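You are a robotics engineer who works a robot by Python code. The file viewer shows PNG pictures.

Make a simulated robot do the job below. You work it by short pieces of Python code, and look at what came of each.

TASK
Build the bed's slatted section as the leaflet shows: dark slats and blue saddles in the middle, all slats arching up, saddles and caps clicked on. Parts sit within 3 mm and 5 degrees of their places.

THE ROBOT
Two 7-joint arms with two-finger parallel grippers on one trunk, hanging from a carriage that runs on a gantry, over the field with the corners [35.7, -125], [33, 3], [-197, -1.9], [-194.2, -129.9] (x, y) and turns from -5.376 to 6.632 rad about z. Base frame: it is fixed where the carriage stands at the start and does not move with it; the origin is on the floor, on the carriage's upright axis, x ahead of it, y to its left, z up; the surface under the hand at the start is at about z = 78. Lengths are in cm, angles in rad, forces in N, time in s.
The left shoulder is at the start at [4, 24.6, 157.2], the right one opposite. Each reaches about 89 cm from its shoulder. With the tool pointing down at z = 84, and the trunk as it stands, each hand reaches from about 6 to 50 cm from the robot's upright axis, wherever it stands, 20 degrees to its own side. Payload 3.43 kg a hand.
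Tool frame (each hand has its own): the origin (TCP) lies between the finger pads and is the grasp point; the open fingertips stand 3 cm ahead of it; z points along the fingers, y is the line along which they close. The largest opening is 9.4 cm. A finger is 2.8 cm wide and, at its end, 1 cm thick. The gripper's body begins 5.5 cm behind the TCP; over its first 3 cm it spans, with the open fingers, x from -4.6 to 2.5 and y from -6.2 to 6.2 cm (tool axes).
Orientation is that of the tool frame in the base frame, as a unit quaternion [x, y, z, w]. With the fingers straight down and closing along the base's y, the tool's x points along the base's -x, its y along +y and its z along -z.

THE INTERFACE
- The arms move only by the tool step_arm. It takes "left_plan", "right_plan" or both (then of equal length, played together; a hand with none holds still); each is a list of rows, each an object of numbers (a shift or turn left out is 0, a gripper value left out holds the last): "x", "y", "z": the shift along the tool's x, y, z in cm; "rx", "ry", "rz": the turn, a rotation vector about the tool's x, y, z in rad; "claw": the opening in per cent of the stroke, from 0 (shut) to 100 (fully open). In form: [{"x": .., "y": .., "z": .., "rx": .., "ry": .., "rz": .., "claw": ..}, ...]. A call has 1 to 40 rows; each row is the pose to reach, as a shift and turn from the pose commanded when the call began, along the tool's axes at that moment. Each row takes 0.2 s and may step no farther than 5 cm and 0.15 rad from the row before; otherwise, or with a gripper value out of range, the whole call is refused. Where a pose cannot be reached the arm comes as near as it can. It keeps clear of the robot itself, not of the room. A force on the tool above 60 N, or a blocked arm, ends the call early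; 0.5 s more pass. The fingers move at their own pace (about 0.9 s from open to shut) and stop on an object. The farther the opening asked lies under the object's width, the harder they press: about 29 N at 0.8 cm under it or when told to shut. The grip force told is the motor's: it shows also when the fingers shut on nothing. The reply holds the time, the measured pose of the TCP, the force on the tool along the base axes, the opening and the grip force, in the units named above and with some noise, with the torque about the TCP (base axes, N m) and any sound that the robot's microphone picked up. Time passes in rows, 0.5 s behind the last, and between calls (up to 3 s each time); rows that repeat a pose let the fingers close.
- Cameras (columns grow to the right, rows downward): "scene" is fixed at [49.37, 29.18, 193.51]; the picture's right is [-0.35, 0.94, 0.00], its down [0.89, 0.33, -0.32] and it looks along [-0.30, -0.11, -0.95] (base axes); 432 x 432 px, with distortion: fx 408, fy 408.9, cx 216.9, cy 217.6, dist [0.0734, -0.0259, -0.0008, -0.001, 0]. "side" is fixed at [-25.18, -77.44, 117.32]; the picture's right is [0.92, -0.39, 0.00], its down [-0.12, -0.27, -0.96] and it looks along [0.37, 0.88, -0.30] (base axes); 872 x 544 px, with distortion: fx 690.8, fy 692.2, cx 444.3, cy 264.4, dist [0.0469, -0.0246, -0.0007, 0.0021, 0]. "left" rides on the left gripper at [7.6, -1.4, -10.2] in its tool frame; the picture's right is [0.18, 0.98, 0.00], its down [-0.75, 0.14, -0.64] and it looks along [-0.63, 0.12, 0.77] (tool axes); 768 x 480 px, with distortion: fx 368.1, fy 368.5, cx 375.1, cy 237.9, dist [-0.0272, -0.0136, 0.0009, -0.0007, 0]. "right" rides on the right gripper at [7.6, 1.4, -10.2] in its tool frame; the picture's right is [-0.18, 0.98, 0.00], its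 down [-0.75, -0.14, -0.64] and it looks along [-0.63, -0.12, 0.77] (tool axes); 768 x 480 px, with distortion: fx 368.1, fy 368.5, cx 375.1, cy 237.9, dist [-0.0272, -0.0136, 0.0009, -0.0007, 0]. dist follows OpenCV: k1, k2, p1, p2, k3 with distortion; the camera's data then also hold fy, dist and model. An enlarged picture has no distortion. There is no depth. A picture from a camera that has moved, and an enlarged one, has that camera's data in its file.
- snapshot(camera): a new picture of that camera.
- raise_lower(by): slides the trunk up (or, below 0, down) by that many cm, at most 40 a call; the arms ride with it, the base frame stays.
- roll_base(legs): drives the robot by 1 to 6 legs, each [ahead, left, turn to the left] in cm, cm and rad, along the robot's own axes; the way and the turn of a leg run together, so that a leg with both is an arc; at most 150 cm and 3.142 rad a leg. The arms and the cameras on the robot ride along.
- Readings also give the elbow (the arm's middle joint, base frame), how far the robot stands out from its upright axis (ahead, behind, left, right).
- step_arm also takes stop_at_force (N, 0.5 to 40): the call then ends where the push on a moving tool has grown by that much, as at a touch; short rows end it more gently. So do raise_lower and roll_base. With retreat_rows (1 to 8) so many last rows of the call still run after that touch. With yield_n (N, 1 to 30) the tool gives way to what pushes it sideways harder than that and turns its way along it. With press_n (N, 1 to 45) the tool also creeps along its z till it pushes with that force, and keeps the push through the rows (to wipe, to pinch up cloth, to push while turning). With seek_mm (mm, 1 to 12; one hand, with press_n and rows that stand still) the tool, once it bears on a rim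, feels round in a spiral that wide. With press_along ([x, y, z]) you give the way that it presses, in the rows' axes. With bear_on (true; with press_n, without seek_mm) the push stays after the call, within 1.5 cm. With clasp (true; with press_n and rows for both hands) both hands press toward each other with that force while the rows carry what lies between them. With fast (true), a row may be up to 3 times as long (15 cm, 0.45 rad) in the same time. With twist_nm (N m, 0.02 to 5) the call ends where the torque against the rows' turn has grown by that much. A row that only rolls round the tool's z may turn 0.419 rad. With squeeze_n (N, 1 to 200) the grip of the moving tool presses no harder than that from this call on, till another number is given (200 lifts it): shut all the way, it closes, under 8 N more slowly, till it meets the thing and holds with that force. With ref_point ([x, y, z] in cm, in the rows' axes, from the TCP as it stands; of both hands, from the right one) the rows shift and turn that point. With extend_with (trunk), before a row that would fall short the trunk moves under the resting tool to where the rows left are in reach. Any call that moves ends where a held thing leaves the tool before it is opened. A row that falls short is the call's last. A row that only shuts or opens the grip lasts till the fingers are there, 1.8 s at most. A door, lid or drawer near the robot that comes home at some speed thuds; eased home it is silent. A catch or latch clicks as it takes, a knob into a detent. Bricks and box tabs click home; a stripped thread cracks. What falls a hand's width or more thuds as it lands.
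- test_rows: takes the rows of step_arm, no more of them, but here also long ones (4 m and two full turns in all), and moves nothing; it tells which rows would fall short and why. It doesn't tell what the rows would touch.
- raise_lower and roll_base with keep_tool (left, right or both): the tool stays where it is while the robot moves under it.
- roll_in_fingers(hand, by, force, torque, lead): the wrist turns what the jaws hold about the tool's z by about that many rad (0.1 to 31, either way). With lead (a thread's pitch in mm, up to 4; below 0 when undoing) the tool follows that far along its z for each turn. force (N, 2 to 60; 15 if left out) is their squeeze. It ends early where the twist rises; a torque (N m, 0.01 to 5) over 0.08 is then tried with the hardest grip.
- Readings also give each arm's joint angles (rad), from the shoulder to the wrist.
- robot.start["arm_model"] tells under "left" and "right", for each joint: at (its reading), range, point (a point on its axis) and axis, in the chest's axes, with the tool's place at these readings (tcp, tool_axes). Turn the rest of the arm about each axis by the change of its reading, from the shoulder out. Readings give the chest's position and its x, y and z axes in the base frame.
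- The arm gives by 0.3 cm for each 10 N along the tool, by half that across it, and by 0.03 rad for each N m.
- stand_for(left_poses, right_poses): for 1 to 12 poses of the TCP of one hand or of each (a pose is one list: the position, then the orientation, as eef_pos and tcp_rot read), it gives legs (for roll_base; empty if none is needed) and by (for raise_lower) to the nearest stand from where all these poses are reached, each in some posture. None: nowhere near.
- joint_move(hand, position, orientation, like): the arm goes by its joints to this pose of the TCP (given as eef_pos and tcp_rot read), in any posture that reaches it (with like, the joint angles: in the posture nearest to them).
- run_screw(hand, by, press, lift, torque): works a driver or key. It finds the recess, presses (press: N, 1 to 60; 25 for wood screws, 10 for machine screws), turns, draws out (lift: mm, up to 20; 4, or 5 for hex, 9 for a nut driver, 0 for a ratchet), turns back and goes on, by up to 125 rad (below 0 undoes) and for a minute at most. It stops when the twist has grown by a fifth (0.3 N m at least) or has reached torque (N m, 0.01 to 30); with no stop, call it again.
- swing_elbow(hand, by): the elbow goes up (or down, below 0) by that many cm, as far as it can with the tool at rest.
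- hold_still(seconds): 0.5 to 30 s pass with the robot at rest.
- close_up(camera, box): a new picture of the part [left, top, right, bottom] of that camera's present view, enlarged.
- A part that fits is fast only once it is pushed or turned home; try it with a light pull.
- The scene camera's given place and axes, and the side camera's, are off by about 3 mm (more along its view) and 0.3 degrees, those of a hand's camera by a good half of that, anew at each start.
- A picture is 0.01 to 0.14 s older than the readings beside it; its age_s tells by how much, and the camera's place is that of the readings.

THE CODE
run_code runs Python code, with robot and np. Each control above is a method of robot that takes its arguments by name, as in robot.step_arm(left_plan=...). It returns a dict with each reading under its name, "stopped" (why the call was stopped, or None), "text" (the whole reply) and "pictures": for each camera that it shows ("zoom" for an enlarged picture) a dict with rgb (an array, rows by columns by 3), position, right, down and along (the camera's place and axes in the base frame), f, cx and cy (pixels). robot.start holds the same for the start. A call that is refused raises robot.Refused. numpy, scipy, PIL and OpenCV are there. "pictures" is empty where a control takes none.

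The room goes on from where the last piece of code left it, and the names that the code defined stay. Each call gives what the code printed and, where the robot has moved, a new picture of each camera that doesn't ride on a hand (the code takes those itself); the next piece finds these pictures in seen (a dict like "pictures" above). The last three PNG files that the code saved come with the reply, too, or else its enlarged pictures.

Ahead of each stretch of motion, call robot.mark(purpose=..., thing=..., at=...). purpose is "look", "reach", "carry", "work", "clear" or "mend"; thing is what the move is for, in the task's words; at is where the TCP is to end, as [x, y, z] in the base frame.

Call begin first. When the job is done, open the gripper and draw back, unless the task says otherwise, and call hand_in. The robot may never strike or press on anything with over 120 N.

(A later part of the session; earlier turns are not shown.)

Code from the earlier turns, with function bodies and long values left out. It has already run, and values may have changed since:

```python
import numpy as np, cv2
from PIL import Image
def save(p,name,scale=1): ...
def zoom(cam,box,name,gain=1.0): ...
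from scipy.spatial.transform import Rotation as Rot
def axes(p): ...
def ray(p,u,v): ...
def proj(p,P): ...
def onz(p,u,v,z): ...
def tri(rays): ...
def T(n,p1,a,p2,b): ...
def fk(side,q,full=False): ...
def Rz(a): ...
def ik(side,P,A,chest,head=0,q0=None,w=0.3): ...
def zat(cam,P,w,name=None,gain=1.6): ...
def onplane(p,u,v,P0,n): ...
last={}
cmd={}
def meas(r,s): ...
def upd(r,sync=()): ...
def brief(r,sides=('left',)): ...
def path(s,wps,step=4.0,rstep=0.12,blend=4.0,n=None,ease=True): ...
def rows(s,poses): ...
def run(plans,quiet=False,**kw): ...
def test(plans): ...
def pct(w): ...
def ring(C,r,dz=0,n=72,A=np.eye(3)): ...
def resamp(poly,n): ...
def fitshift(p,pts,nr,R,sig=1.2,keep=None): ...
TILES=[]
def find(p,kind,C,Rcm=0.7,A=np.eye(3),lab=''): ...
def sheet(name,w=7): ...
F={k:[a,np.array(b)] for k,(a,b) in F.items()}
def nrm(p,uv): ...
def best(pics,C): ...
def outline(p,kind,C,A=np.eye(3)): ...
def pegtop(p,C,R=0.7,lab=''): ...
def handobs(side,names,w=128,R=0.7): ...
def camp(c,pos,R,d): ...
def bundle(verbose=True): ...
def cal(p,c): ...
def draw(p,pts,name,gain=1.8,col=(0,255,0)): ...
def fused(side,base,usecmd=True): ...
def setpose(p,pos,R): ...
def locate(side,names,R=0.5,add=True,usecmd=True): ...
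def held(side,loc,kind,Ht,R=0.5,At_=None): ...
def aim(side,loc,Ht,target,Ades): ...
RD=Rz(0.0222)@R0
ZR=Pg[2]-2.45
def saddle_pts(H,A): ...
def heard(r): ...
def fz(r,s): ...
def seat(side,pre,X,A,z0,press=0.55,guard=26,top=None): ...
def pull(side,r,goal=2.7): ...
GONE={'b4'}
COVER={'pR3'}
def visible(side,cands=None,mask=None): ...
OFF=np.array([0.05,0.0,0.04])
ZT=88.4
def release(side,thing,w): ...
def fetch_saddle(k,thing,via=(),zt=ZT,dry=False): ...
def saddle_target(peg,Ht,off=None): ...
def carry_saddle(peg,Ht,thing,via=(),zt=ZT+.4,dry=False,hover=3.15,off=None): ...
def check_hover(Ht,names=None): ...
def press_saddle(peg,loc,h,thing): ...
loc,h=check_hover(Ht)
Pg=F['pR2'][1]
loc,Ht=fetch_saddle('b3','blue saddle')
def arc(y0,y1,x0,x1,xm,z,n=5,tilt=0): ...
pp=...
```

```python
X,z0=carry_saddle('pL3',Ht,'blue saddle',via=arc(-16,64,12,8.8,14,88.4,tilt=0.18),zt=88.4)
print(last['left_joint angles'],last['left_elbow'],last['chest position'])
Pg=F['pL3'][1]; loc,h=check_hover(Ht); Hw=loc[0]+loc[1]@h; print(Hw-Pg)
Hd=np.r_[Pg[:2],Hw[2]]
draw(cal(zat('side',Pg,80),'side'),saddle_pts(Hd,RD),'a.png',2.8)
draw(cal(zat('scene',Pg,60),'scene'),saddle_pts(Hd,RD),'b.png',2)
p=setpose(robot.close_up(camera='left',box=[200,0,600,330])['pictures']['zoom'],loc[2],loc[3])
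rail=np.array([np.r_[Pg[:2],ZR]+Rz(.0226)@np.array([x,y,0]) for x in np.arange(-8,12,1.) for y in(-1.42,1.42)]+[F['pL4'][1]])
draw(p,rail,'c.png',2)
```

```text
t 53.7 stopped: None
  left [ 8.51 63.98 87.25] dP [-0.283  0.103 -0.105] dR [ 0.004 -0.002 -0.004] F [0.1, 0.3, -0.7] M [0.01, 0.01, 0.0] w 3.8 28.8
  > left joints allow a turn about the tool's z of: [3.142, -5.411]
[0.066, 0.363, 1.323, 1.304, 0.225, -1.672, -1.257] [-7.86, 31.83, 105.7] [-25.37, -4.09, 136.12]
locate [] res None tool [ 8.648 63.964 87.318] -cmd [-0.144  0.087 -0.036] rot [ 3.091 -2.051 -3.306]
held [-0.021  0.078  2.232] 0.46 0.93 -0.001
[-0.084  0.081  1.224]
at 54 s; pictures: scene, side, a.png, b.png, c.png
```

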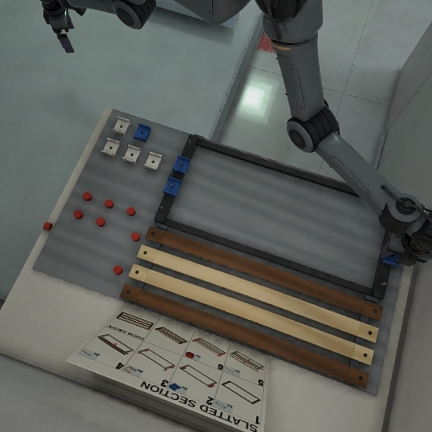

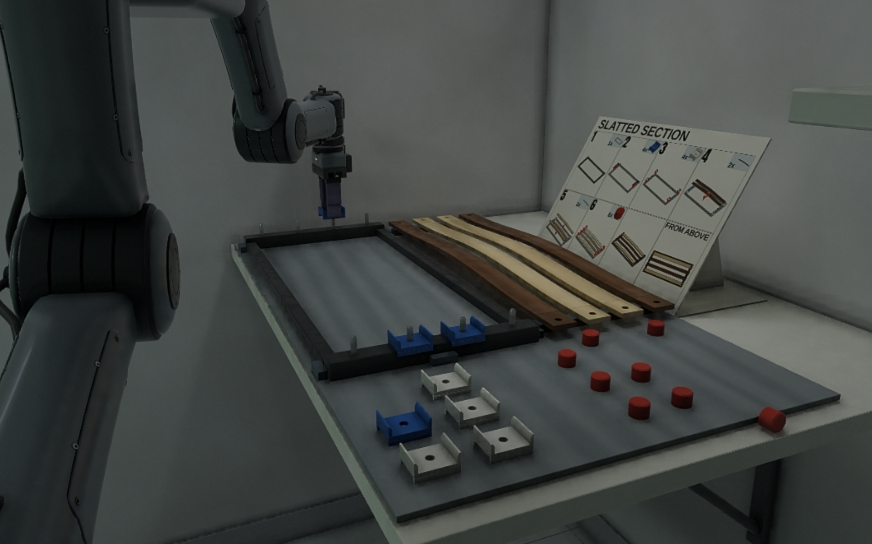

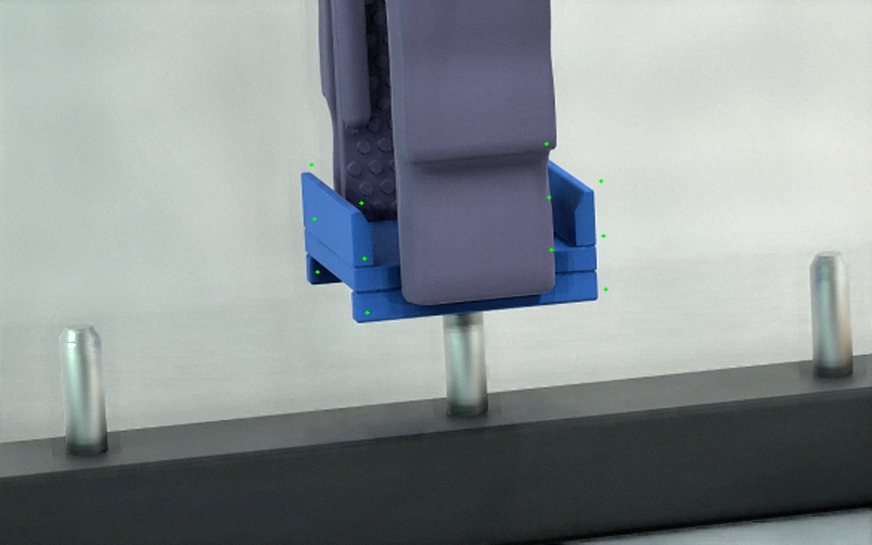

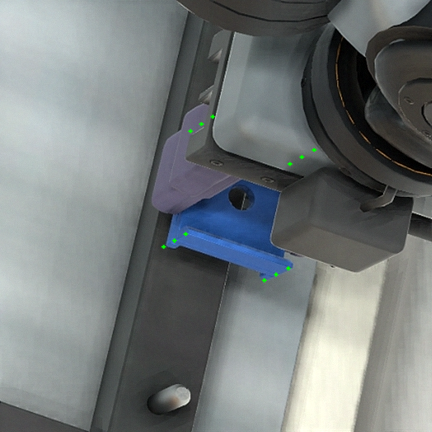

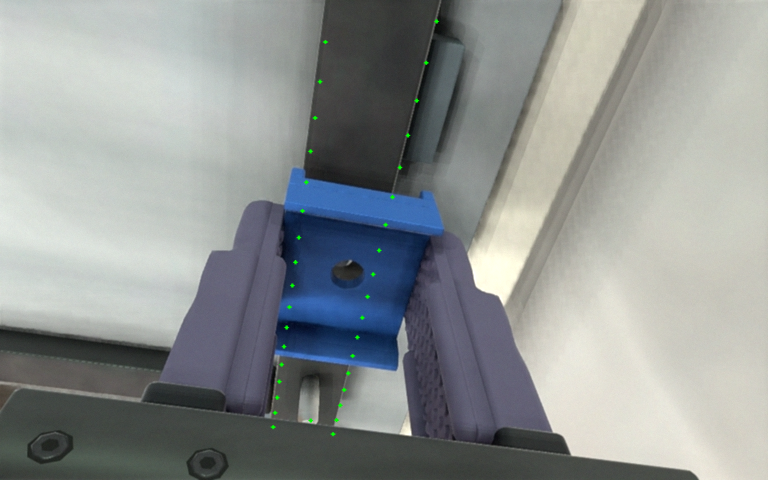

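```python
def findseg(p,C,A,segs,Rcm=0.5,lab='',circ=None):
    pts=[];nr=[]
    for a,b in segs:
        a=np.array(a,float);b=np.array(b,float); n=max(int(np.linalg.norm(b-a)*12),4)
        U=proj(p,C+np.linspace(a,b,n)@A.T); t=U[-1]-U[0]; t/=np.linalg.norm(t); N=np.array([t[1],-t[0]])
        if (U.mean(0)-proj(p,C))@N<0: N=-N
        pts.append(U); nr.append(np.tile(N,(n,1)))
    pts=np.vstack(pts); nr=np.vstack(nr); s=p['f']/((C-p['position'])@axes(p)[2])
    sh,res,ok,gr=fitshift(p,pts,nr,Rcm*s,sig=max(1.0,s*0.02))
    c=(pts+sh).mean(0); h=max(np.ptp(pts,axis=0).max()*0.7,12); k=80/h
    M=np.array([[k,0,80-k*c[0]],[0,k,80-k*c[1]]]); t=cv2.warpAffine(np.clip(np.asarray(p['rgb'])*2.0,0,255).astype(np.uint8),M,(160,160),flags=cv2.INTER_AREA)
    for q in (pts+sh)[::3]: cv2.circle(t,tuple(np.round((M[:,:2]@q+M[:,2])*16).astype(int)),8,(0,255,0),-1,cv2.LINE_AA,4)
    cv2.putText(t,lab,(2,12),0,.45,(255,255,0),1); TILES.append(t)
    return proj(p,C)+sh,res,ok,gr/s
SW=2.38;SL=1.9
SEG_SIDE=[((-SW,SL,-1.0),(-SW,SL,1.0)),((SW,-SL,-1.0),(SW,-SL,1.0)),((-SW+.1,-SL,-1.08),(-1.6,-SL,-1.08)),((1.6,-SL,-1.08),(SW-.1,-SL,-1.08)),((-SW,-SL+.5,-.52),(-SW,SL-.5,-.52)),((-SW+.1,-SL,-.52),(-1.6,-SL,-.52)),((1.7,-SL,-.52),(SW-.1,-SL,-.52))]
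def saddle_fixed(Hw,scene=True):
    zs=cal(zat('side',Hw,90),'side'); uv,res,ok,gr=findseg(zs,Hw,Rz(.0226),SEG_SIDE,lab='side'); print(' side',round(res,2),round(ok,2),round(gr,3))
    rays=[ray(zs,*uv)]
    if scene:
        zc=cal(zat('scene',Hw,60),'scene'); uv,res,ok,gr=find(zc,'sh',Hw,0.45,lab='scene'); print(' scene',round(res,2),round(ok,2),round(gr,3)); rays.append(ray(zc,*uv))
        return tri(rays)
    return rays[0]
TILES.clear()
Hm,e=saddle_fixed(Hw); print(Hm-Pg,e,'hand est',Hw-Pg)
# reference: the seated saddle on R3
Hs=np.r_[F['pR3'][1][:2],ZR+.5]; o,d=saddle_fixed(Hs,False); print('seated R3 miss',(Hs-o)-d*((Hs-o)@d))
sheet('a.png',3); im=Image.open('a.png'); im.resize((im.width*2,im.height*2)).save('a.png')
```

```text
side 0.36 0.88 0.007
 scene 0.27 0.89 0.003
[-0.147  0.145  1.069] [0.005, 0.005] hand est [-0.084  0.081  1.224]
 side 0.21 0.84 0.013
seated R3 miss [ 0.004 -0.029 -0.06 ]
at 54 s; pictures: a.png
```

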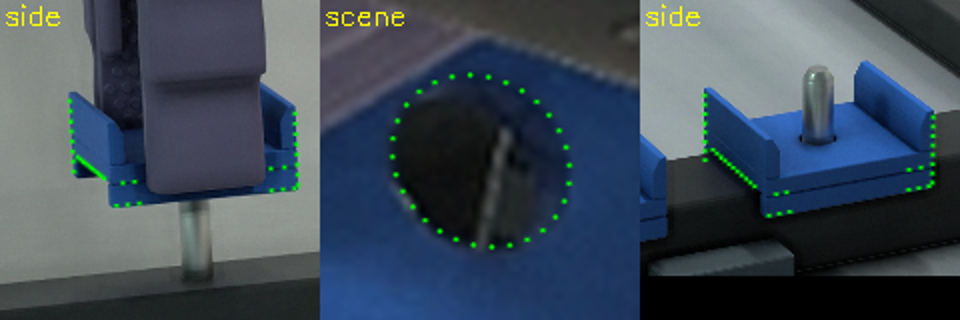

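```python
LOFF={}
def press_saddle2(peg,Hm,thing,gain=0.85):
    d=F[peg][1]-Hm; print('correction',d[:2]); assert np.linalg.norm(d[:2])<0.4
    P,A=cmd['left']; X=P[:2]+gain*d[:2]; z0=P[2]+d[2]-2.45+0.56; print('z0',z0)
    robot.mark(purpose='work',thing=thing,at=list(np.r_[X,z0]))
    ok=seat('left',[(np.r_[X,P[2]-0.25],A,None)],X,A,z0); print('held fast:',ok)
    f=last['left_wrist_force']; c=cmd['left'][0]+np.array([f[0]/65,f[1]/65,f[2]/35])
    LOFF[peg]=c-(F[peg][1]-[0,0,1.95]-RD@Ht); print('offset',LOFF[peg]); return ok
ok=press_saddle2('pL3',Hm,'blue saddle')
draw(cal(zat('side',Pg,80),'side'),saddle_pts(np.r_[Pg[:2],ZR+.55],RD),'a.png',2.8)
```

```text
correction [ 0.147 -0.145]
z0 84.39521208200844
t 56.8 stopped: None
  left [ 8.74 63.77 84.15] dP [-0.177  0.016 -0.165] dR [ 0.004 -0.002 -0.004] F [0.7, 4.9, -5.5] M [0.02, -0.03, 0.0] w 3.8 29.2
  > left joints allow a turn about the tool's z of: [4.538, -6.283]
  > heard: snap
t 57.5 stopped: None
  left [ 8.74 63.77 84.15] dP [-0.177  0.016 -0.195] dR [ 0.004 -0.002 -0.002] F [0.5, 4.8, -6.0] M [-0.01, -0.05, -0.02] w 3.8 28.8
  > left joints allow a turn about the tool's z of: [4.538, -6.283]
held fast: True
offset [ 0.183 -0.049  0.029]
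at 58 s; pictures: scene, side, a.png
```

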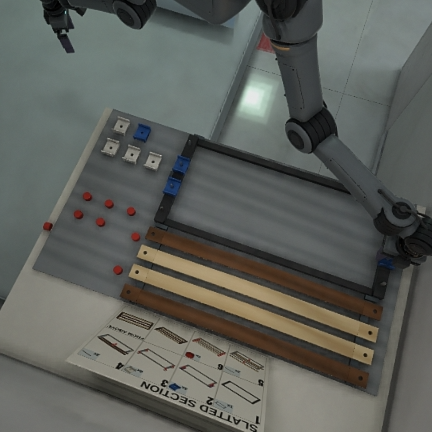

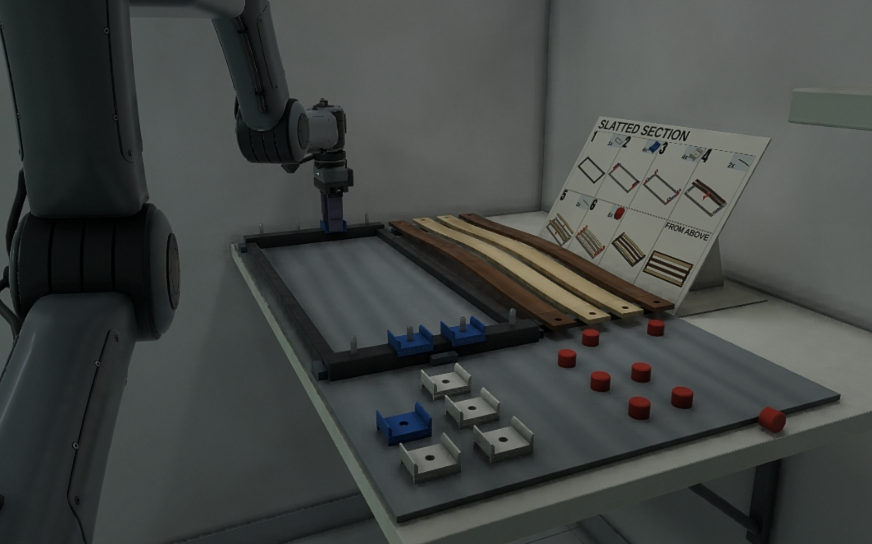

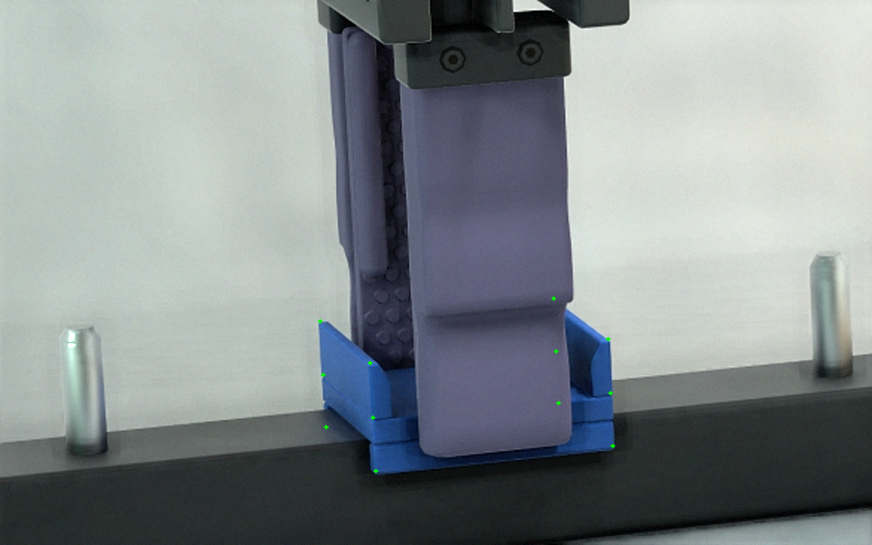

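```python
def pull(side,r,goal=2.8):
    if fz(r,side)<-1.5: return True
    for i in range(3):
        P,A=cmd[side]; dz=np.clip((fz(r,side)+goal)/31,0.04,0.35)
        r=run({side:[(P+[0,0,dz],A,None)]*3})
        if 'pop' in heard(r): print('POPPED'); return False
        if fz(r,side)<-1.5: return True
    print('NO HOLD FELT'); return False
def press_saddle2(peg,Hm,thing,z0,gain=0.6):
    d=F[peg][1]-Hm; print('correction',d[:2]); assert np.linalg.norm(d[:2])<0.4
    P,A=cmd['left']; X=P[:2]+gain*d[:2]; print('z0',z0)
    robot.mark(purpose='work',thing=thing,at=list(np.r_[X,z0]))
    ok=seat('left',[(np.r_[X,P[2]-0.3],A,None)],X,A,z0); print('held fast:',ok)
    f=last['left_wrist_force']; c=cmd['left'][0]+np.array([f[0]/65,f[1]/65,f[2]/35])
    LOFF[peg]=c-(F[peg][1]-[0,0,1.95]-RD@Ht); print('offset',LOFF[peg]); return ok
import io,contextlib
def reach_ok(plans):
    t=robot.test_rows(**{s+'_plan':rows(s,p) for s,p in plans.items()})['text']
    if 'every row is in reach' not in t: print(t); return False
    return True
OFFL=np.array([0.17,-0.05,0.0])
via=arc(64,-16.3,8.8,-4,11,88.4,tilt=0.2)
assert reach_ok({'left':fetch_saddle('b1','blue saddle',via=via,dry=True)})
release('left','blue saddle',5.4)
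loc,Ht=fetch_saddle('b1','blue saddle',via=via)
via=arc(-16.3,64,-4,1.3,9,88.4,tilt=0.2)
assert reach_ok({'left':carry_saddle('pL2',Ht,'blue saddle',via=via,zt=88.4,dry=True,off=OFFL)})
X,z0=carry_saddle('pL2',Ht,'blue saddle',via=via,zt=88.4,off=OFFL)
Pg=F['pL2'][1]; Hm,e=saddle_fixed(Pg+[0,0,1.2]); print(Hm-Pg,e); sheet('a.png',6)
```

```text
released 5.43 
t 66.2 stopped: None
  left [ -3.73 -16.35  82.03] dP [ 0.198  0.082 -0.131] dR [0.004 0.    0.004] F [-0.2, -0.5, 0.1] M [-0.04, 0.01, 0.02] w 3.84 29.1
  > left joints allow a turn about the tool's z of: [5.411, -2.793]
locate ['w1'] res 0.005 tool [ -3.699 -16.221  82.08 ] -cmd [ 0.228  0.211 -0.082] rot [ 3.007 -0.127  3.379]
held [0.292 0.104 2.078] 0.29 0.77 0.002
t 71.8 stopped: None
  left [ 1.47 63.54 87.01] dP [-0.253 -0.109 -0.15 ] dR [0.004 0.    0.004] F [1.0, 0.5, 0.0] M [0.0, 0.03, -0.03] w 3.84 28.6
  > left joints allow a turn about the tool's z of: [2.967, -5.236]
 side 0.24 0.84 0.024
 scene 0.27 0.9 0.001
[-0.07  -0.223  1.288] [0.015, 0.015]
at 72 s; pictures: scene, side, a.png
```

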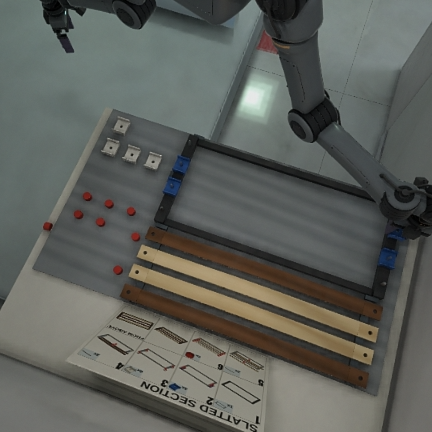

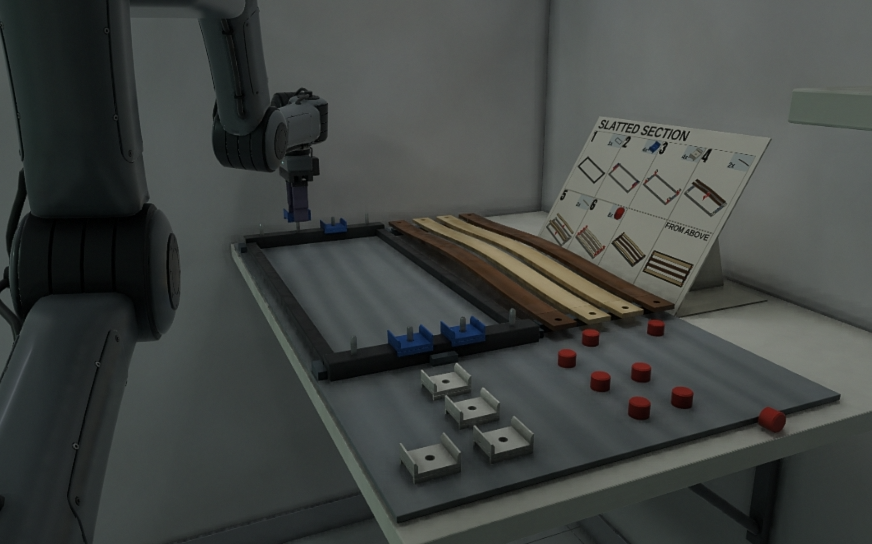

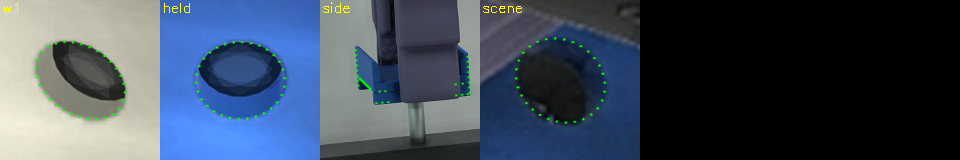

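```python
ok=press_saddle2('pL2',Hm,'blue saddle',z0-0.02,gain=0.85)
draw(cal(zat('side',Pg,90),'side'),saddle_pts(np.r_[Pg[:2],ZR+.55],RD),'a.png',2.8)
```

```text
correction [0.07  0.223]
z0 83.98959260104758
t 74.9 stopped: None
  left [ 1.66 63.71 83.88] dP [-0.123 -0.129 -0.03 ] dR [0.    0.    0.002] F [0.3, -3.3, 2.3] M [-0.02, -0.05, -0.03] w 3.84 28.9
  > left joints allow a turn about the tool's z of: [4.189, -6.283]
  > heard: snap
t 75.6 stopped: None
  left [ 1.66 63.71 83.88] dP [-0.123 -0.129 -0.194] dR [0.    0.    0.002] F [1.9, -2.4, -3.5] M [0.06, -0.07, 0.02] w 3.84 28.8
  > left joints allow a turn about the tool's z of: [4.189, -6.283]
held fast: True
offset [ 0.259  0.103 -0.015]
at 76 s; pictures: scene, side, a.png
```

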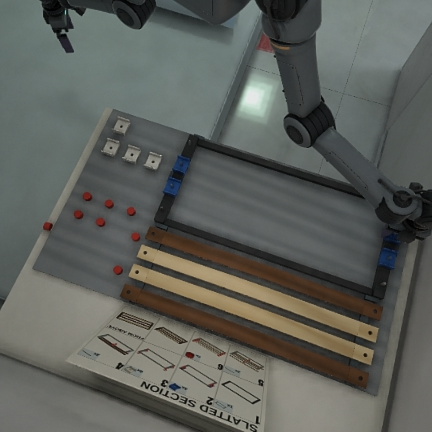

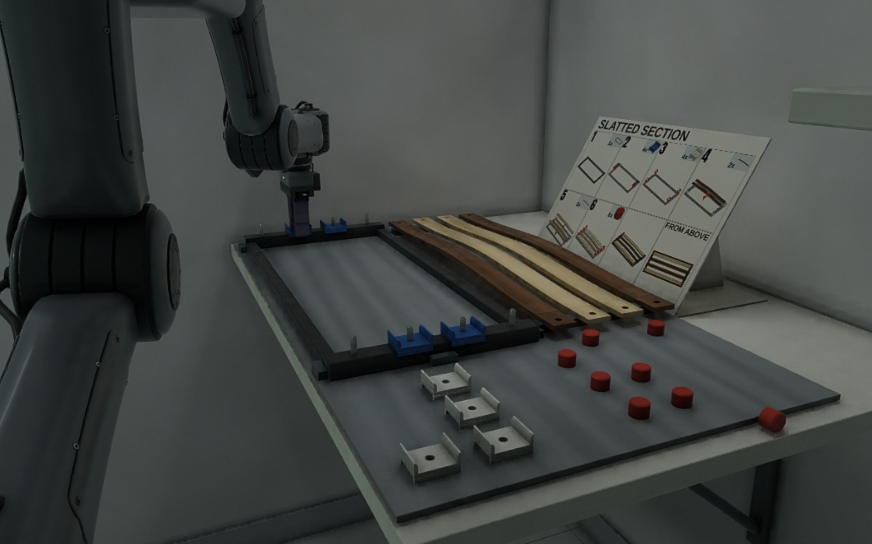

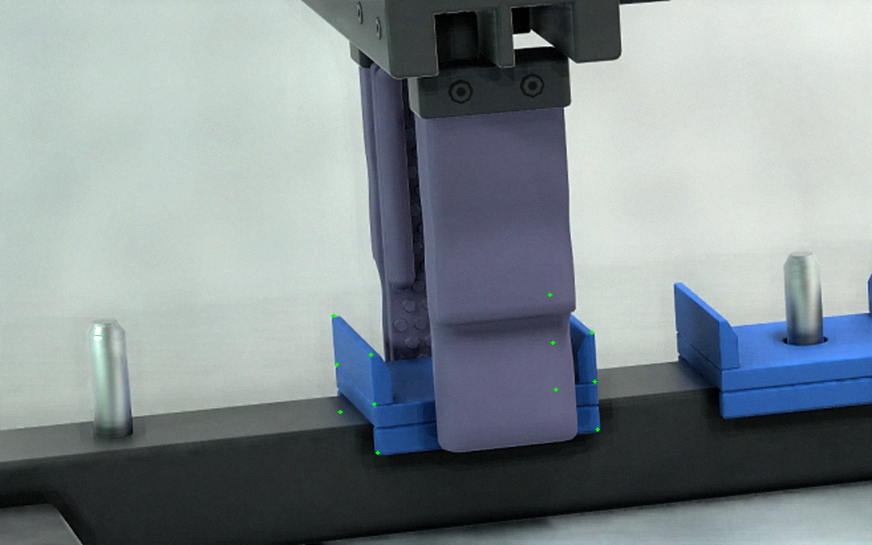

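```python
def resync(side,Ptrue=None,k=0.7):
    P,A=cmd[side]; Pm,Am=meas(last,side)
    An=Rot.from_rotvec(k*Rot.from_matrix(Am@A.T).as_rotvec()).as_matrix()@A
    Pn=P+0.5*(Pm+OFF-P) if Ptrue is None else P+0.85*(Ptrue+OFF-P)
    cmd[side]=(Pn,An)
def saddle_to_hover(k,peg,thing,prev,via1=(),via2=()):
    global loc,Ht,X,z0,Hm,Pg
    ptrue=F[prev][1]-[0,0,1.95]-RD@Ht
    release('left',thing if prev[2] in '14' else 'blue saddle',5.4); resync('left',ptrue)
    assert reach_ok({'left':fetch_saddle(k,thing,via=via1,dry=True)})
    loc,Ht=fetch_saddle(k,thing,via=via1); resync('left',loc[0])
    assert reach_ok({'left':carry_saddle(peg,Ht,thing,via=via2,zt=88.4,dry=True)})
    X,z0=carry_saddle(peg,Ht,thing,via=via2,zt=88.4)
    Pg=F[peg][1]; Hm,e=saddle_fixed(Pg+[0,0,1.2]); print(Hm-Pg,e); sheet('a.png',6)
saddle_to_hover('w4','pL4','white saddle','pL2',arc(64,-9,1.3,3.8,10,88.4,tilt=0.2),arc(-9,64,3.8,16.3,14,88.4,tilt=0.2))
```

```text
released 5.42 
t 83.1 stopped: None
  left [ 3.84 -9.05 82.1 ] dP [-0.064  0.205 -0.06 ] dR [0.002 0.002 0.002] F [0.2, 0.0, -0.4] M [0.01, -0.02, 0.04] w 3.81 29.0
  > left joints allow a turn about the tool's z of: [5.061, -2.967]
locate ['w3'] res 0.003 tool [ 3.905 -9.14  82.182] -cmd [0.001 0.115 0.022] rot [1.418 0.984 0.918]
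held [0.044 0.102 2.182] 0.39 0.78 0.006
t 88.1 stopped: None
  left [16.36 64.07 87.19] dP [ 0.01   0.033 -0.113] dR [0.002 0.002 0.002] F [-0.7, -0.6, -0.2] M [0.0, -0.01, -0.01] w 3.81 29.0
  > left joints allow a turn about the tool's z of: [4.363, -6.283]
 side 0.25 0.88 0.009
 scene 0.4 0.78 0.015
[0.027 0.116 1.185] [0.005, 0.005]
at 88 s; pictures: scene, side, a.png
```

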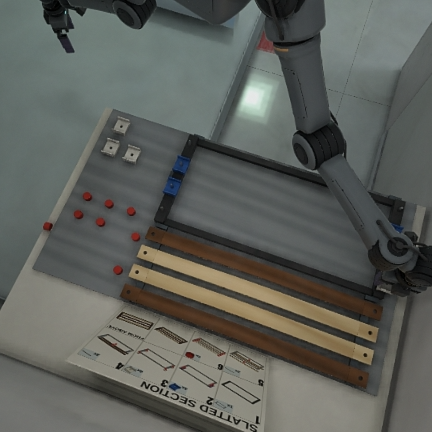

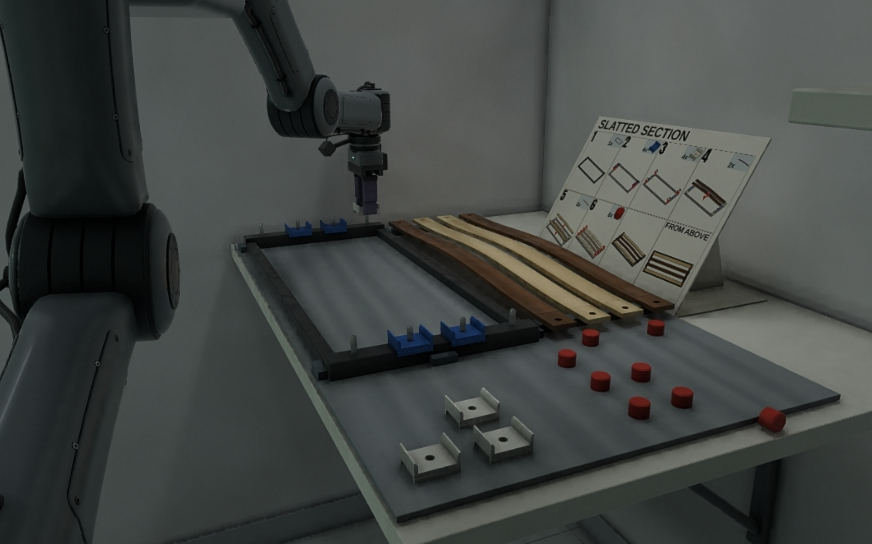

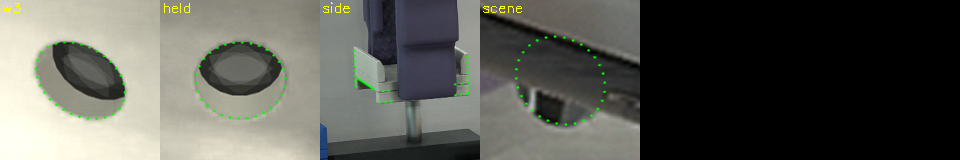

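```python
ok=press_saddle2('pL4',Hm,'white saddle',z0-0.03,gain=0.7)
draw(cal(zat('side',Pg,90),'side'),saddle_pts(np.r_[Pg[:2],ZR+.55],RD),'b.png',2.4)
assert ok
saddle_to_hover('w3','pL1','white saddle','pL4',arc(64,-16,16.3,4,14,88.4,tilt=0.2),arc(-16,64,4,-6.2,8,88.4,tilt=0.2))
```

```text
correction [-0.027 -0.116]
z0 84.12265431499178
t 91.3 stopped: None
  left [16.44 64.01 84.03] dP [ 0.109  0.055 -0.013] dR [0.    0.    0.002] F [-2.1, -2.3, 5.4] M [-0.01, 0.03, 0.0] w 3.81 29.0
  > left joints allow a turn about the tool's z of: [4.363, -6.109]
  > heard: snap
t 92.0 stopped: None
  left [16.44 64.01 84.03] dP [ 0.109  0.055 -0.277] dR [0.    0.    0.002] F [0.9, 1.5, -3.1] M [0.0, -0.03, 0.03] w 3.81 28.9
  > left joints allow a turn about the tool's z of: [4.363, -6.109]
held fast: True
offset [ 0.045 -0.058  0.126]
released 5.41 
t 98.9 stopped: None
  left [  3.73 -16.43  82.41] dP [-0.329 -0.183  0.249] dR [-0.     0.002  0.002] F [-0.1, -0.1, 1.2] M [0.0, 0.02, 0.02] w 3.86 29.1
  > left joints allow a turn about the tool's z of: [5.236, -2.967]
locate ['w2'] res 0.005 tool [  3.844 -16.316  82.416] -cmd [-0.215 -0.068  0.255] rot [-1.633  0.725  1.213]
held [-0.175  0.104  2.415] 0.3 0.72 0.008
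t 104.5 stopped: None
  left [-6.36 63.61 87.38] dP [ 0.     0.09  -0.157] dR [-0.004 -0.    -0.004] F [-0.3, -0.1, -0.3] M [-0.01, 0.02, -0.03] w 3.86 29.3
  > left joints allow a turn about the tool's z of: [2.618, -1.396]
 side 0.24 0.95 0.012
 scene 0.24 0.95 0.001
[0.051 0.033 1.306] [0.014, 0.014]
at 105 s; pictures: scene, side, b.png, a.png
```

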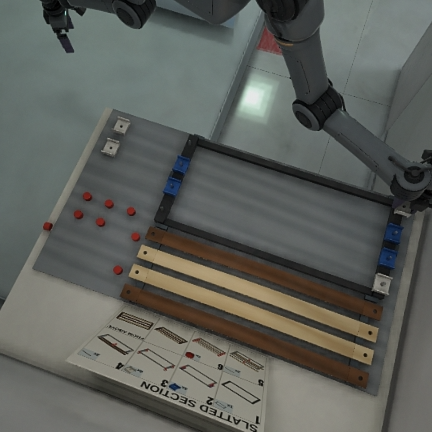

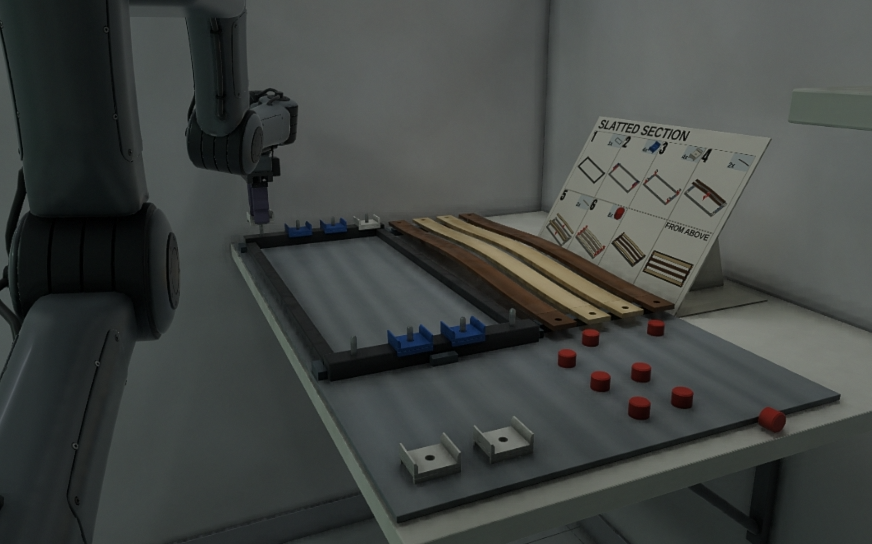

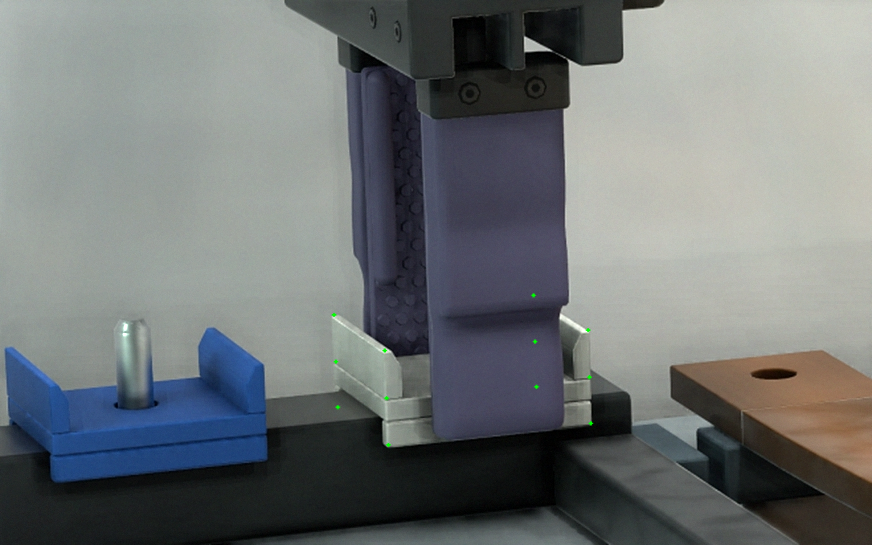

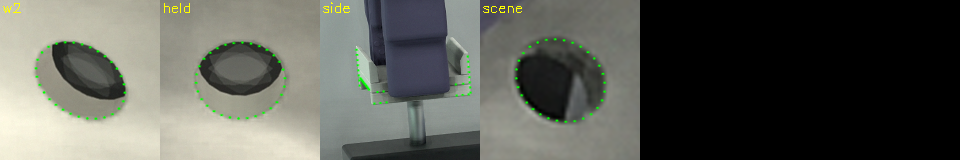

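```python
def resync(side,Ptrue=None,k=0.35):
    P,A=cmd[side]; Pm,Am=fused(side,robot.snapshot(camera=side)['pictures'][side],False)
    An=Rot.from_rotvec(k*Rot.from_matrix(Am@A.T).as_rotvec()).as_matrix()@A
    Pn=P+0.5*(Pm+OFF-P) if Ptrue is None else P+0.85*(Ptrue+OFF-P)
    cmd[side]=(Pn,An)
ok=press_saddle2('pL1',Hm,'white saddle',z0-0.05,gain=0.7)
draw(cal(zat('side',Pg,90),'side'),saddle_pts(np.r_[Pg[:2],ZR+.55],RD),'b.png',2.4)
assert ok
saddle_to_hover('w2','pR4','white saddle','pL1',arc(64,-23,-6.2,4,9,88.4,tilt=0.2))
```

```text
correction [-0.051 -0.033]
z0 84.33653733595952
t 107.7 stopped: None
  left [-6.34 63.52 84.11] dP [ 0.056  0.023 -0.147] dR [-0.006 -0.    -0.004] F [-3.0, -4.8, 9.7] M [-0.15, 0.05, -0.05] w 3.86 29.1
  > left joints allow a turn about the tool's z of: [2.793, -5.585]
  > heard: snap
t 108.4 stopped: None
  left [-6.34 63.52 84.12] dP [ 0.056  0.023 -0.487] dR [-0.006 -0.    -0.004] F [-1.9, -0.6, -2.8] M [-0.06, 0.05, -0.04] w 3.86 28.9
  > left joints allow a turn about the tool's z of: [2.793, -5.585]
held fast: True
offset [-0.015 -0.032  0.2  ]
released 5.42 
left hand would fall short: row 24 (row 24: the arm would meet the robot's body; short by 0.5 cm and 0.0 rad; another posture of the arm reaches the last pose; with extend_with the robot looks for a place from which the rows are in reach)
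Traceback (most recent call last):
  File "code47", line 10, in <module>
    saddle_to_hover('w2','pR4','white saddle','pL1',arc(64,-23,-6.2,4,9,88.4,tilt=0.2))
    ~~~~~~~~~~~~~~~^^^^^^^^^^^^^^^^^^^^^^^^^^^^^^^^^^^^^^^^^^^^^^^^^^^^^^^^^^^^^^^^^^^^
  File "code45", line 11, in saddle_to_hover
    assert reach_ok({'left':fetch_saddle(k,thing,via=via1,dry=True)})
           ~~~~~~~~^^^^^^^^^^^^^^^^^^^^^^^^^^^^^^^^^^^^^^^^^^^^^^^^^^
AssertionError
at 109 s; pictures: scene, side, b.png
```

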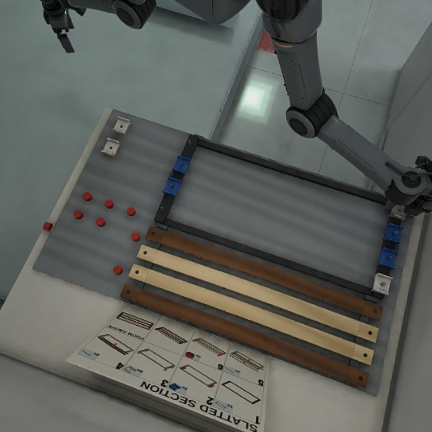

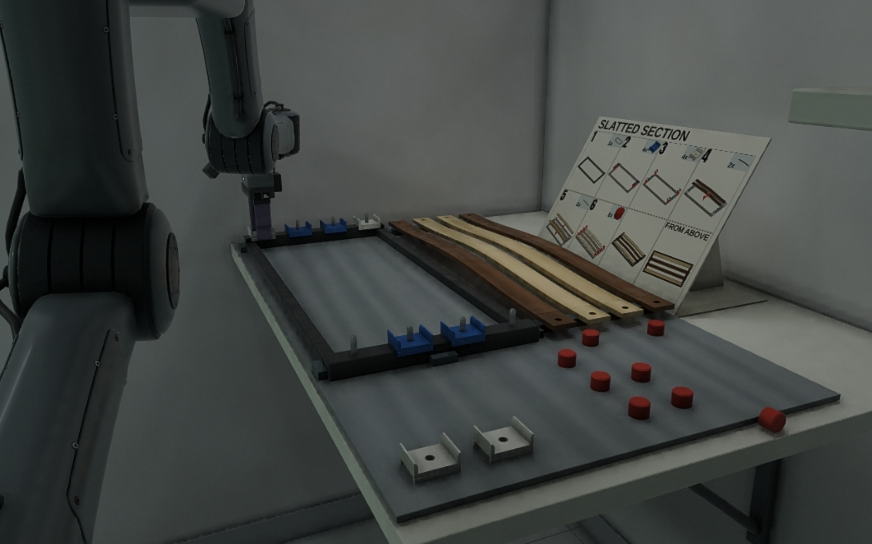

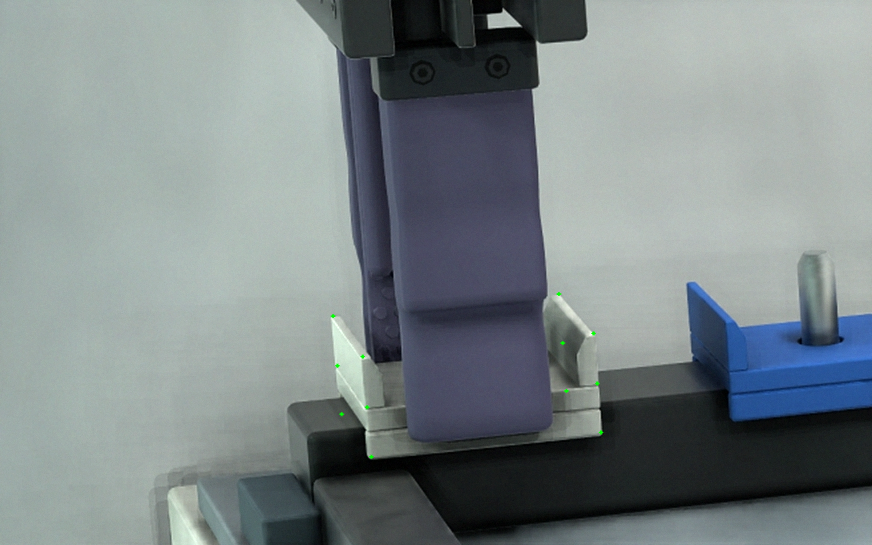

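```python
def fetch_saddle(k,thing,via=(),zt=ZT,dry=False,za=None):
    G=F[k][1]+[0,-0.10,2.12]+OFF; P,A=cmd['left']
    pp=path('left',[([P[0],P[1],zt],A)]+list(via)+[([G[0],G[1],za or zt],RD),(G,RD)],step=4.2,blend=2.2)+[(G,RD,0)]
    if dry: return pp
    robot.mark(purpose='reach',thing=thing,at=list(G))
    r=run({'left':pp}); GONE.add(k)
    assert not r['stopped'] and 3.7<r['left_width']<3.9
    loc=locate('left',visible('left')); h=loc[1].T@(F[k][1]-loc[0]); h=held('left',loc,'sh',h)
    return loc,h
print(last['left_joint angles'],last['left_elbow'])
for k,xm,za in [('w2',9,86.3),('w2',12,86.3),('w1',9,86.3),('w2',14,88.4)]:
    via=arc(64,-23,-6.2,F[k][1][0],xm,88.4,tilt=0.2)
    print(k,xm,za,reach_ok({'left':fetch_saddle(k,'',via=via,za=za,dry=True)}))
```

```text
[-0.04, 0.278, 1.489, 1.344, 0.925, -1.655, -2.108] [-12.09, 30.16, 104.46]
left hand would fall short: row 24 (row 24: the arm would meet the robot's body; short by 0.3 cm and 0.0 rad; another posture of the arm reaches the last pose; with extend_with the robot looks for a place from which the rows are in reach)
w2 9 86.3 False
left hand would fall short: row 24 (row 24: the arm would meet the robot's body; short by 0.5 cm and 0.0 rad; another posture of the arm reaches the last pose; with extend_with the robot looks for a place from which the rows are in reach)
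w2 12 86.3 False
w1 9 86.3 True
left hand would fall short: row 25 (row 25: the arm would meet the robot's body; short by 0.7 cm and 0.0 rad; another posture of the arm reaches the last pose; with extend_with the robot looks for a place from which the rows are in reach)
w2 14 88.4 False
at 109 s; pictures: scene, side
```

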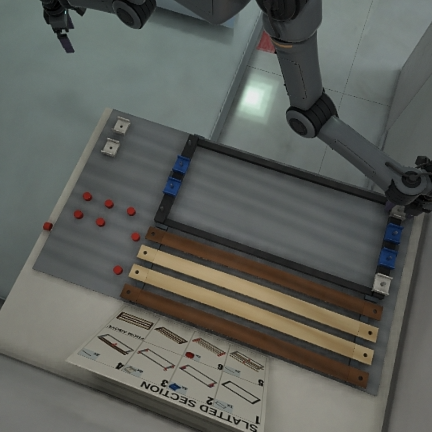

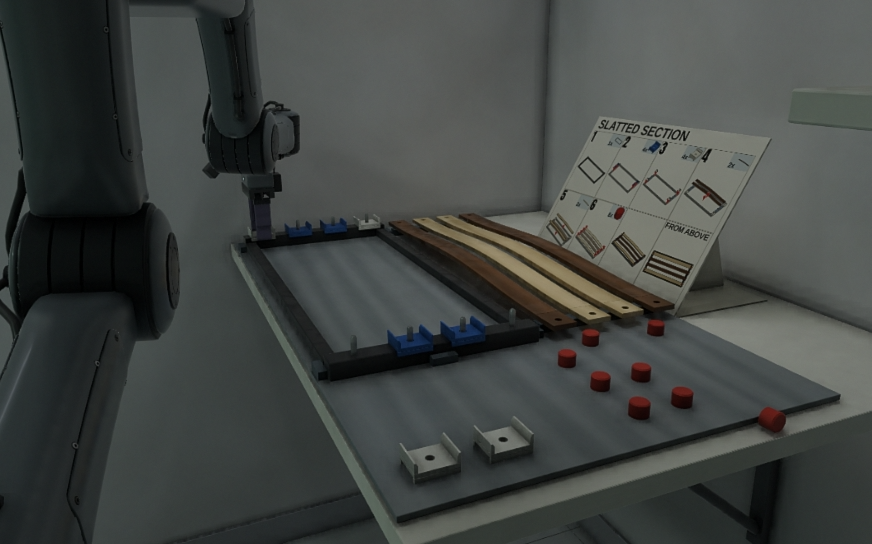

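```python
loc,Ht=fetch_saddle('w1','white saddle',via=arc(64,-23,-6.2,F['w1'][1][0],9,88.4,tilt=0.2),za=86.3); resync('left',loc[0])
assert reach_ok({'left':carry_saddle('pR1',Ht,'',zt=88.4,dry=True)})
X,z0=carry_saddle('pR1',Ht,'white saddle',zt=88.4)
Pg=F['pR1'][1]; Hm,e=saddle_fixed(Pg+[0,0,1.2]); print(Hm-Pg,e)
loc2,h=check_hover(Ht); print(loc2[0]+loc2[1]@h-Pg); sheet('a.png',6)
```

```text
t 114.7 stopped: None
  left [ -3.88 -23.73  83.55] dP [-0.111 -0.313  1.39 ] dR [ 0.002  0.004 -0.002] F [0.3, 1.2, -0.1] M [-0.04, 0.0, -0.02] w 5.42 0.0
  > left hand out of reach, approached as far as the arm can: row 25 (row 25: the arm would meet the robot's body; short by 0.4 cm and 0.0 rad)
  > left joints allow a turn about the tool's z of: [3.316, 0.0]
Traceback (most recent call last):
  File "code49", line 2, in <module>
    loc,Ht=fetch_saddle('w1','white saddle',via=arc(64,-23,-6.2,F['w1'][1][0],9,88.4,tilt=0.2),za=86.3); resync('left',loc[0])
           ~~~~~~~~~~~~^^^^^^^^^^^^^^^^^^^^^^^^^^^^^^^^^^^^^^^^^^^^^^^^^^^^^^^^^^^^^^^^^^^^^^^^^^^^^^^^
  File "code48", line 8, in fetch_saddle
    assert not r['stopped'] and 3.7<r['left_width']<3.9
           ^^^^^^^^^^^^^^^^^^^^^^^^^^^^^^^^^^^^^^^^^^^^
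AssertionError
at 115 s; pictures: scene, side
```

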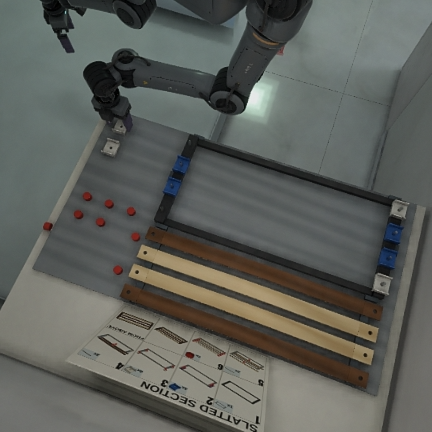

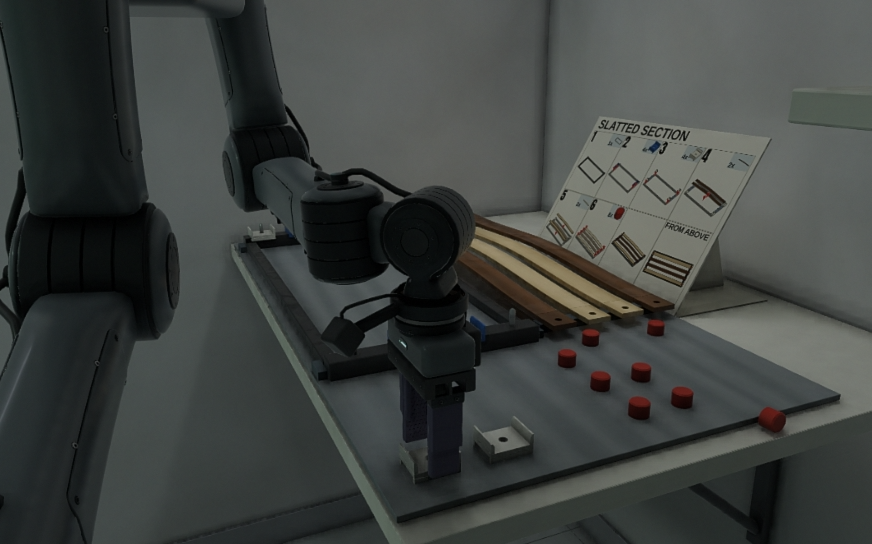

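```python
print(last['text'])
GONE.discard('w1')
cmd['left']=fused('left',robot.snapshot(camera='left')['pictures']['left'],False)
loc=locate('left',['w1'],add=False); cmd['left']=(loc[0]+OFF,cmd['left'][1])
G=F['w1'][1]+[0,-0.10,2.12]+OFF
pp=path('left',[(G,RD)],n=2)+[(G,RD,0)]
print(reach_ok({'left':pp}))
save(robot.snapshot(camera='left')['pictures']['left'],'l.png')
```

```text
clock: 114.7
left_eef_pos: [-3.88, -23.73, 83.55]
left_tcp_rot: [-0.01, 1.0, 0.001, -0.002]
left_wrist_force: [0.3, 1.2, -0.1]
left_moment: [-0.04, 0.0, -0.02]
left_width: 5.42
left_gripper_force: 0.0
left_joint angles: [0.119, -0.143, -1.208, 1.45, 0.817, -1.655, 0.702]
left_elbow: [-12.05, 9.51, 103.49]
left hand out of reach, approached as far as the arm can: row 25 (row 25: the arm would meet the robot's body; short by 0.4 cm and 0.0 rad)
right_eef_pos: [-34.04, -59.77, 73.22]
right_tcp_rot: [0.523, 0.852, -0.001, 0.0]
right_wrist_force: [-0.3, 0.2, -0.4]
right_moment: [-0.01, 0.02, -0.01]
right_width: 9.41
right_gripper_force: 0.1
right_joint angles: [-0.061, -0.185, 1.447, 1.564, -0.178, -1.367, -0.457]
right_elbow: [-29.46, -25.26, 102.47]
left joints allow a turn about the tool's z of: [3.316, 0.0]
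trunk travel left (down, up): [-51.4, 26.7]
robot x, y, heading: [-25.02, -3.93, -0.288]
stands out: [31.3, 9.4, 31.1, 61.1]
chest position: [-25.5, -4.18, 136.2]
chest axes: [[0.9591, -0.2831, -0.0001], [0.2831, 0.9591, 0.0001], [0.0, -0.0001, 1.0]]
locate ['w1'] res 0.001 tool [ -3.9   -23.673  83.551] -cmd [0.004 0.013 0.004] rot [ 0.019 -0.008  0.009]
True
at 115 s; pictures: scene, side, l.png
```

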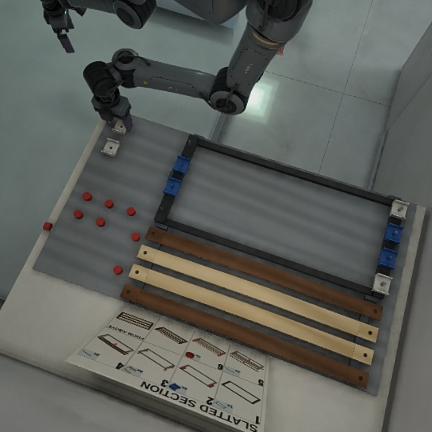

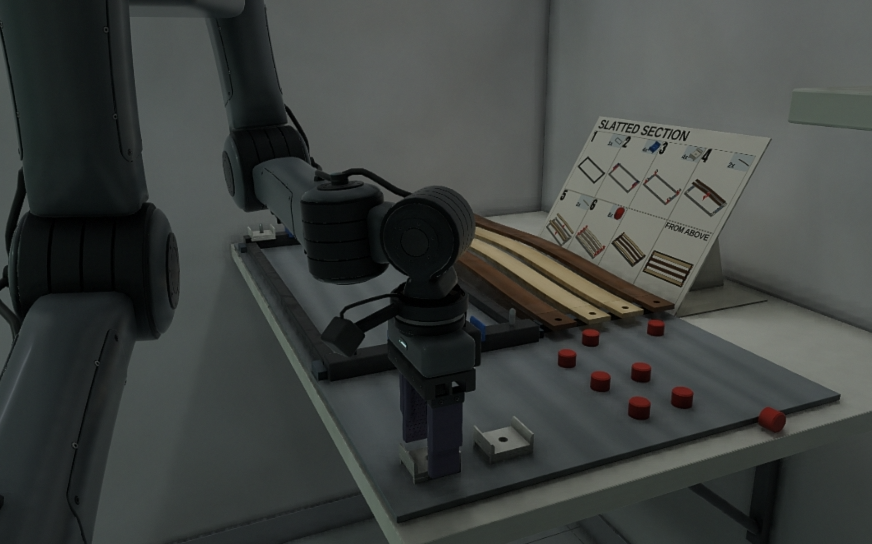

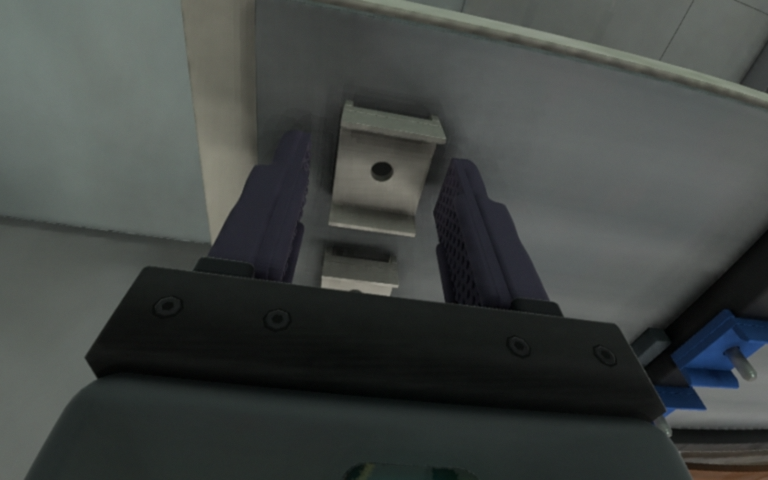

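```python
robot.mark(purpose='reach',thing='white saddle',at=list(G))
r=run({'left':pp}); GONE.add('w1'); assert not r['stopped'] and 3.7<r['left_width']<3.9
loc=locate('left',[]); h=loc[1].T@(F['w1'][1]-loc[0]); Ht=held('left',loc,'sh',h); resync('left',F['w1'][1]-RD@Ht)
assert reach_ok({'left':carry_saddle('pR1',Ht,'',zt=88.4,dry=True)})
X,z0=carry_saddle('pR1',Ht,'white saddle',zt=88.4); print(last['left_joint angles'])
Pg=F['pR1'][1]; Hm,e=saddle_fixed(Pg+[0,0,1.2]); print(Hm-Pg,e)
loc2,h=check_hover(Ht); print(loc2[0]+loc2[1]@h-Pg); sheet('a.png',6)
```

```text
t 116.6 stopped: None
  left [ -3.75 -23.19  82.07] dP [ 0.019  0.227 -0.09 ] dR [-0.006 -0.    -0.   ] F [0.1, -0.5, 0.5] M [0.0, 0.02, 0.01] w 3.84 28.2
  > left joints allow a turn about the tool's z of: [3.665, 0.0]
locate [] res None tool [ -3.77  -23.252  82.114] -cmd [-0.001  0.165 -0.046] rot [-5.776 -0.075 -1.135]
held [0.023 0.104 2.114] 0.34 0.69 0.01
t 118.9 stopped: None
  left [-4.89 -0.14 87.37] dP [-0.178  0.319  0.133] dR [-0.006 -0.    -0.   ] F [0.1, 0.2, 0.8] M [-0.02, 0.02, -0.02] w 3.83 29.1
  > left joints allow a turn about the tool's z of: [4.538, -2.443]
[-0.014, 0.553, -1.29, 2.197, 1.012, -1.726, 0.63]
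 side 0.43 0.78 0.014
 scene 0.23 1.0 -0.0
[-0.053  0.329  1.519] [0.012, 0.012]
locate [] res None tool [-4.869 -0.085 87.336] -cmd [-0.157  0.373  0.099] rot [-6.003 -0.252 -2.328]
held [0.031 0.102 2.114] 0.32 0.93 0.008
[-0.114  0.359  1.359]
at 119 s; pictures: scene, side, a.png
```

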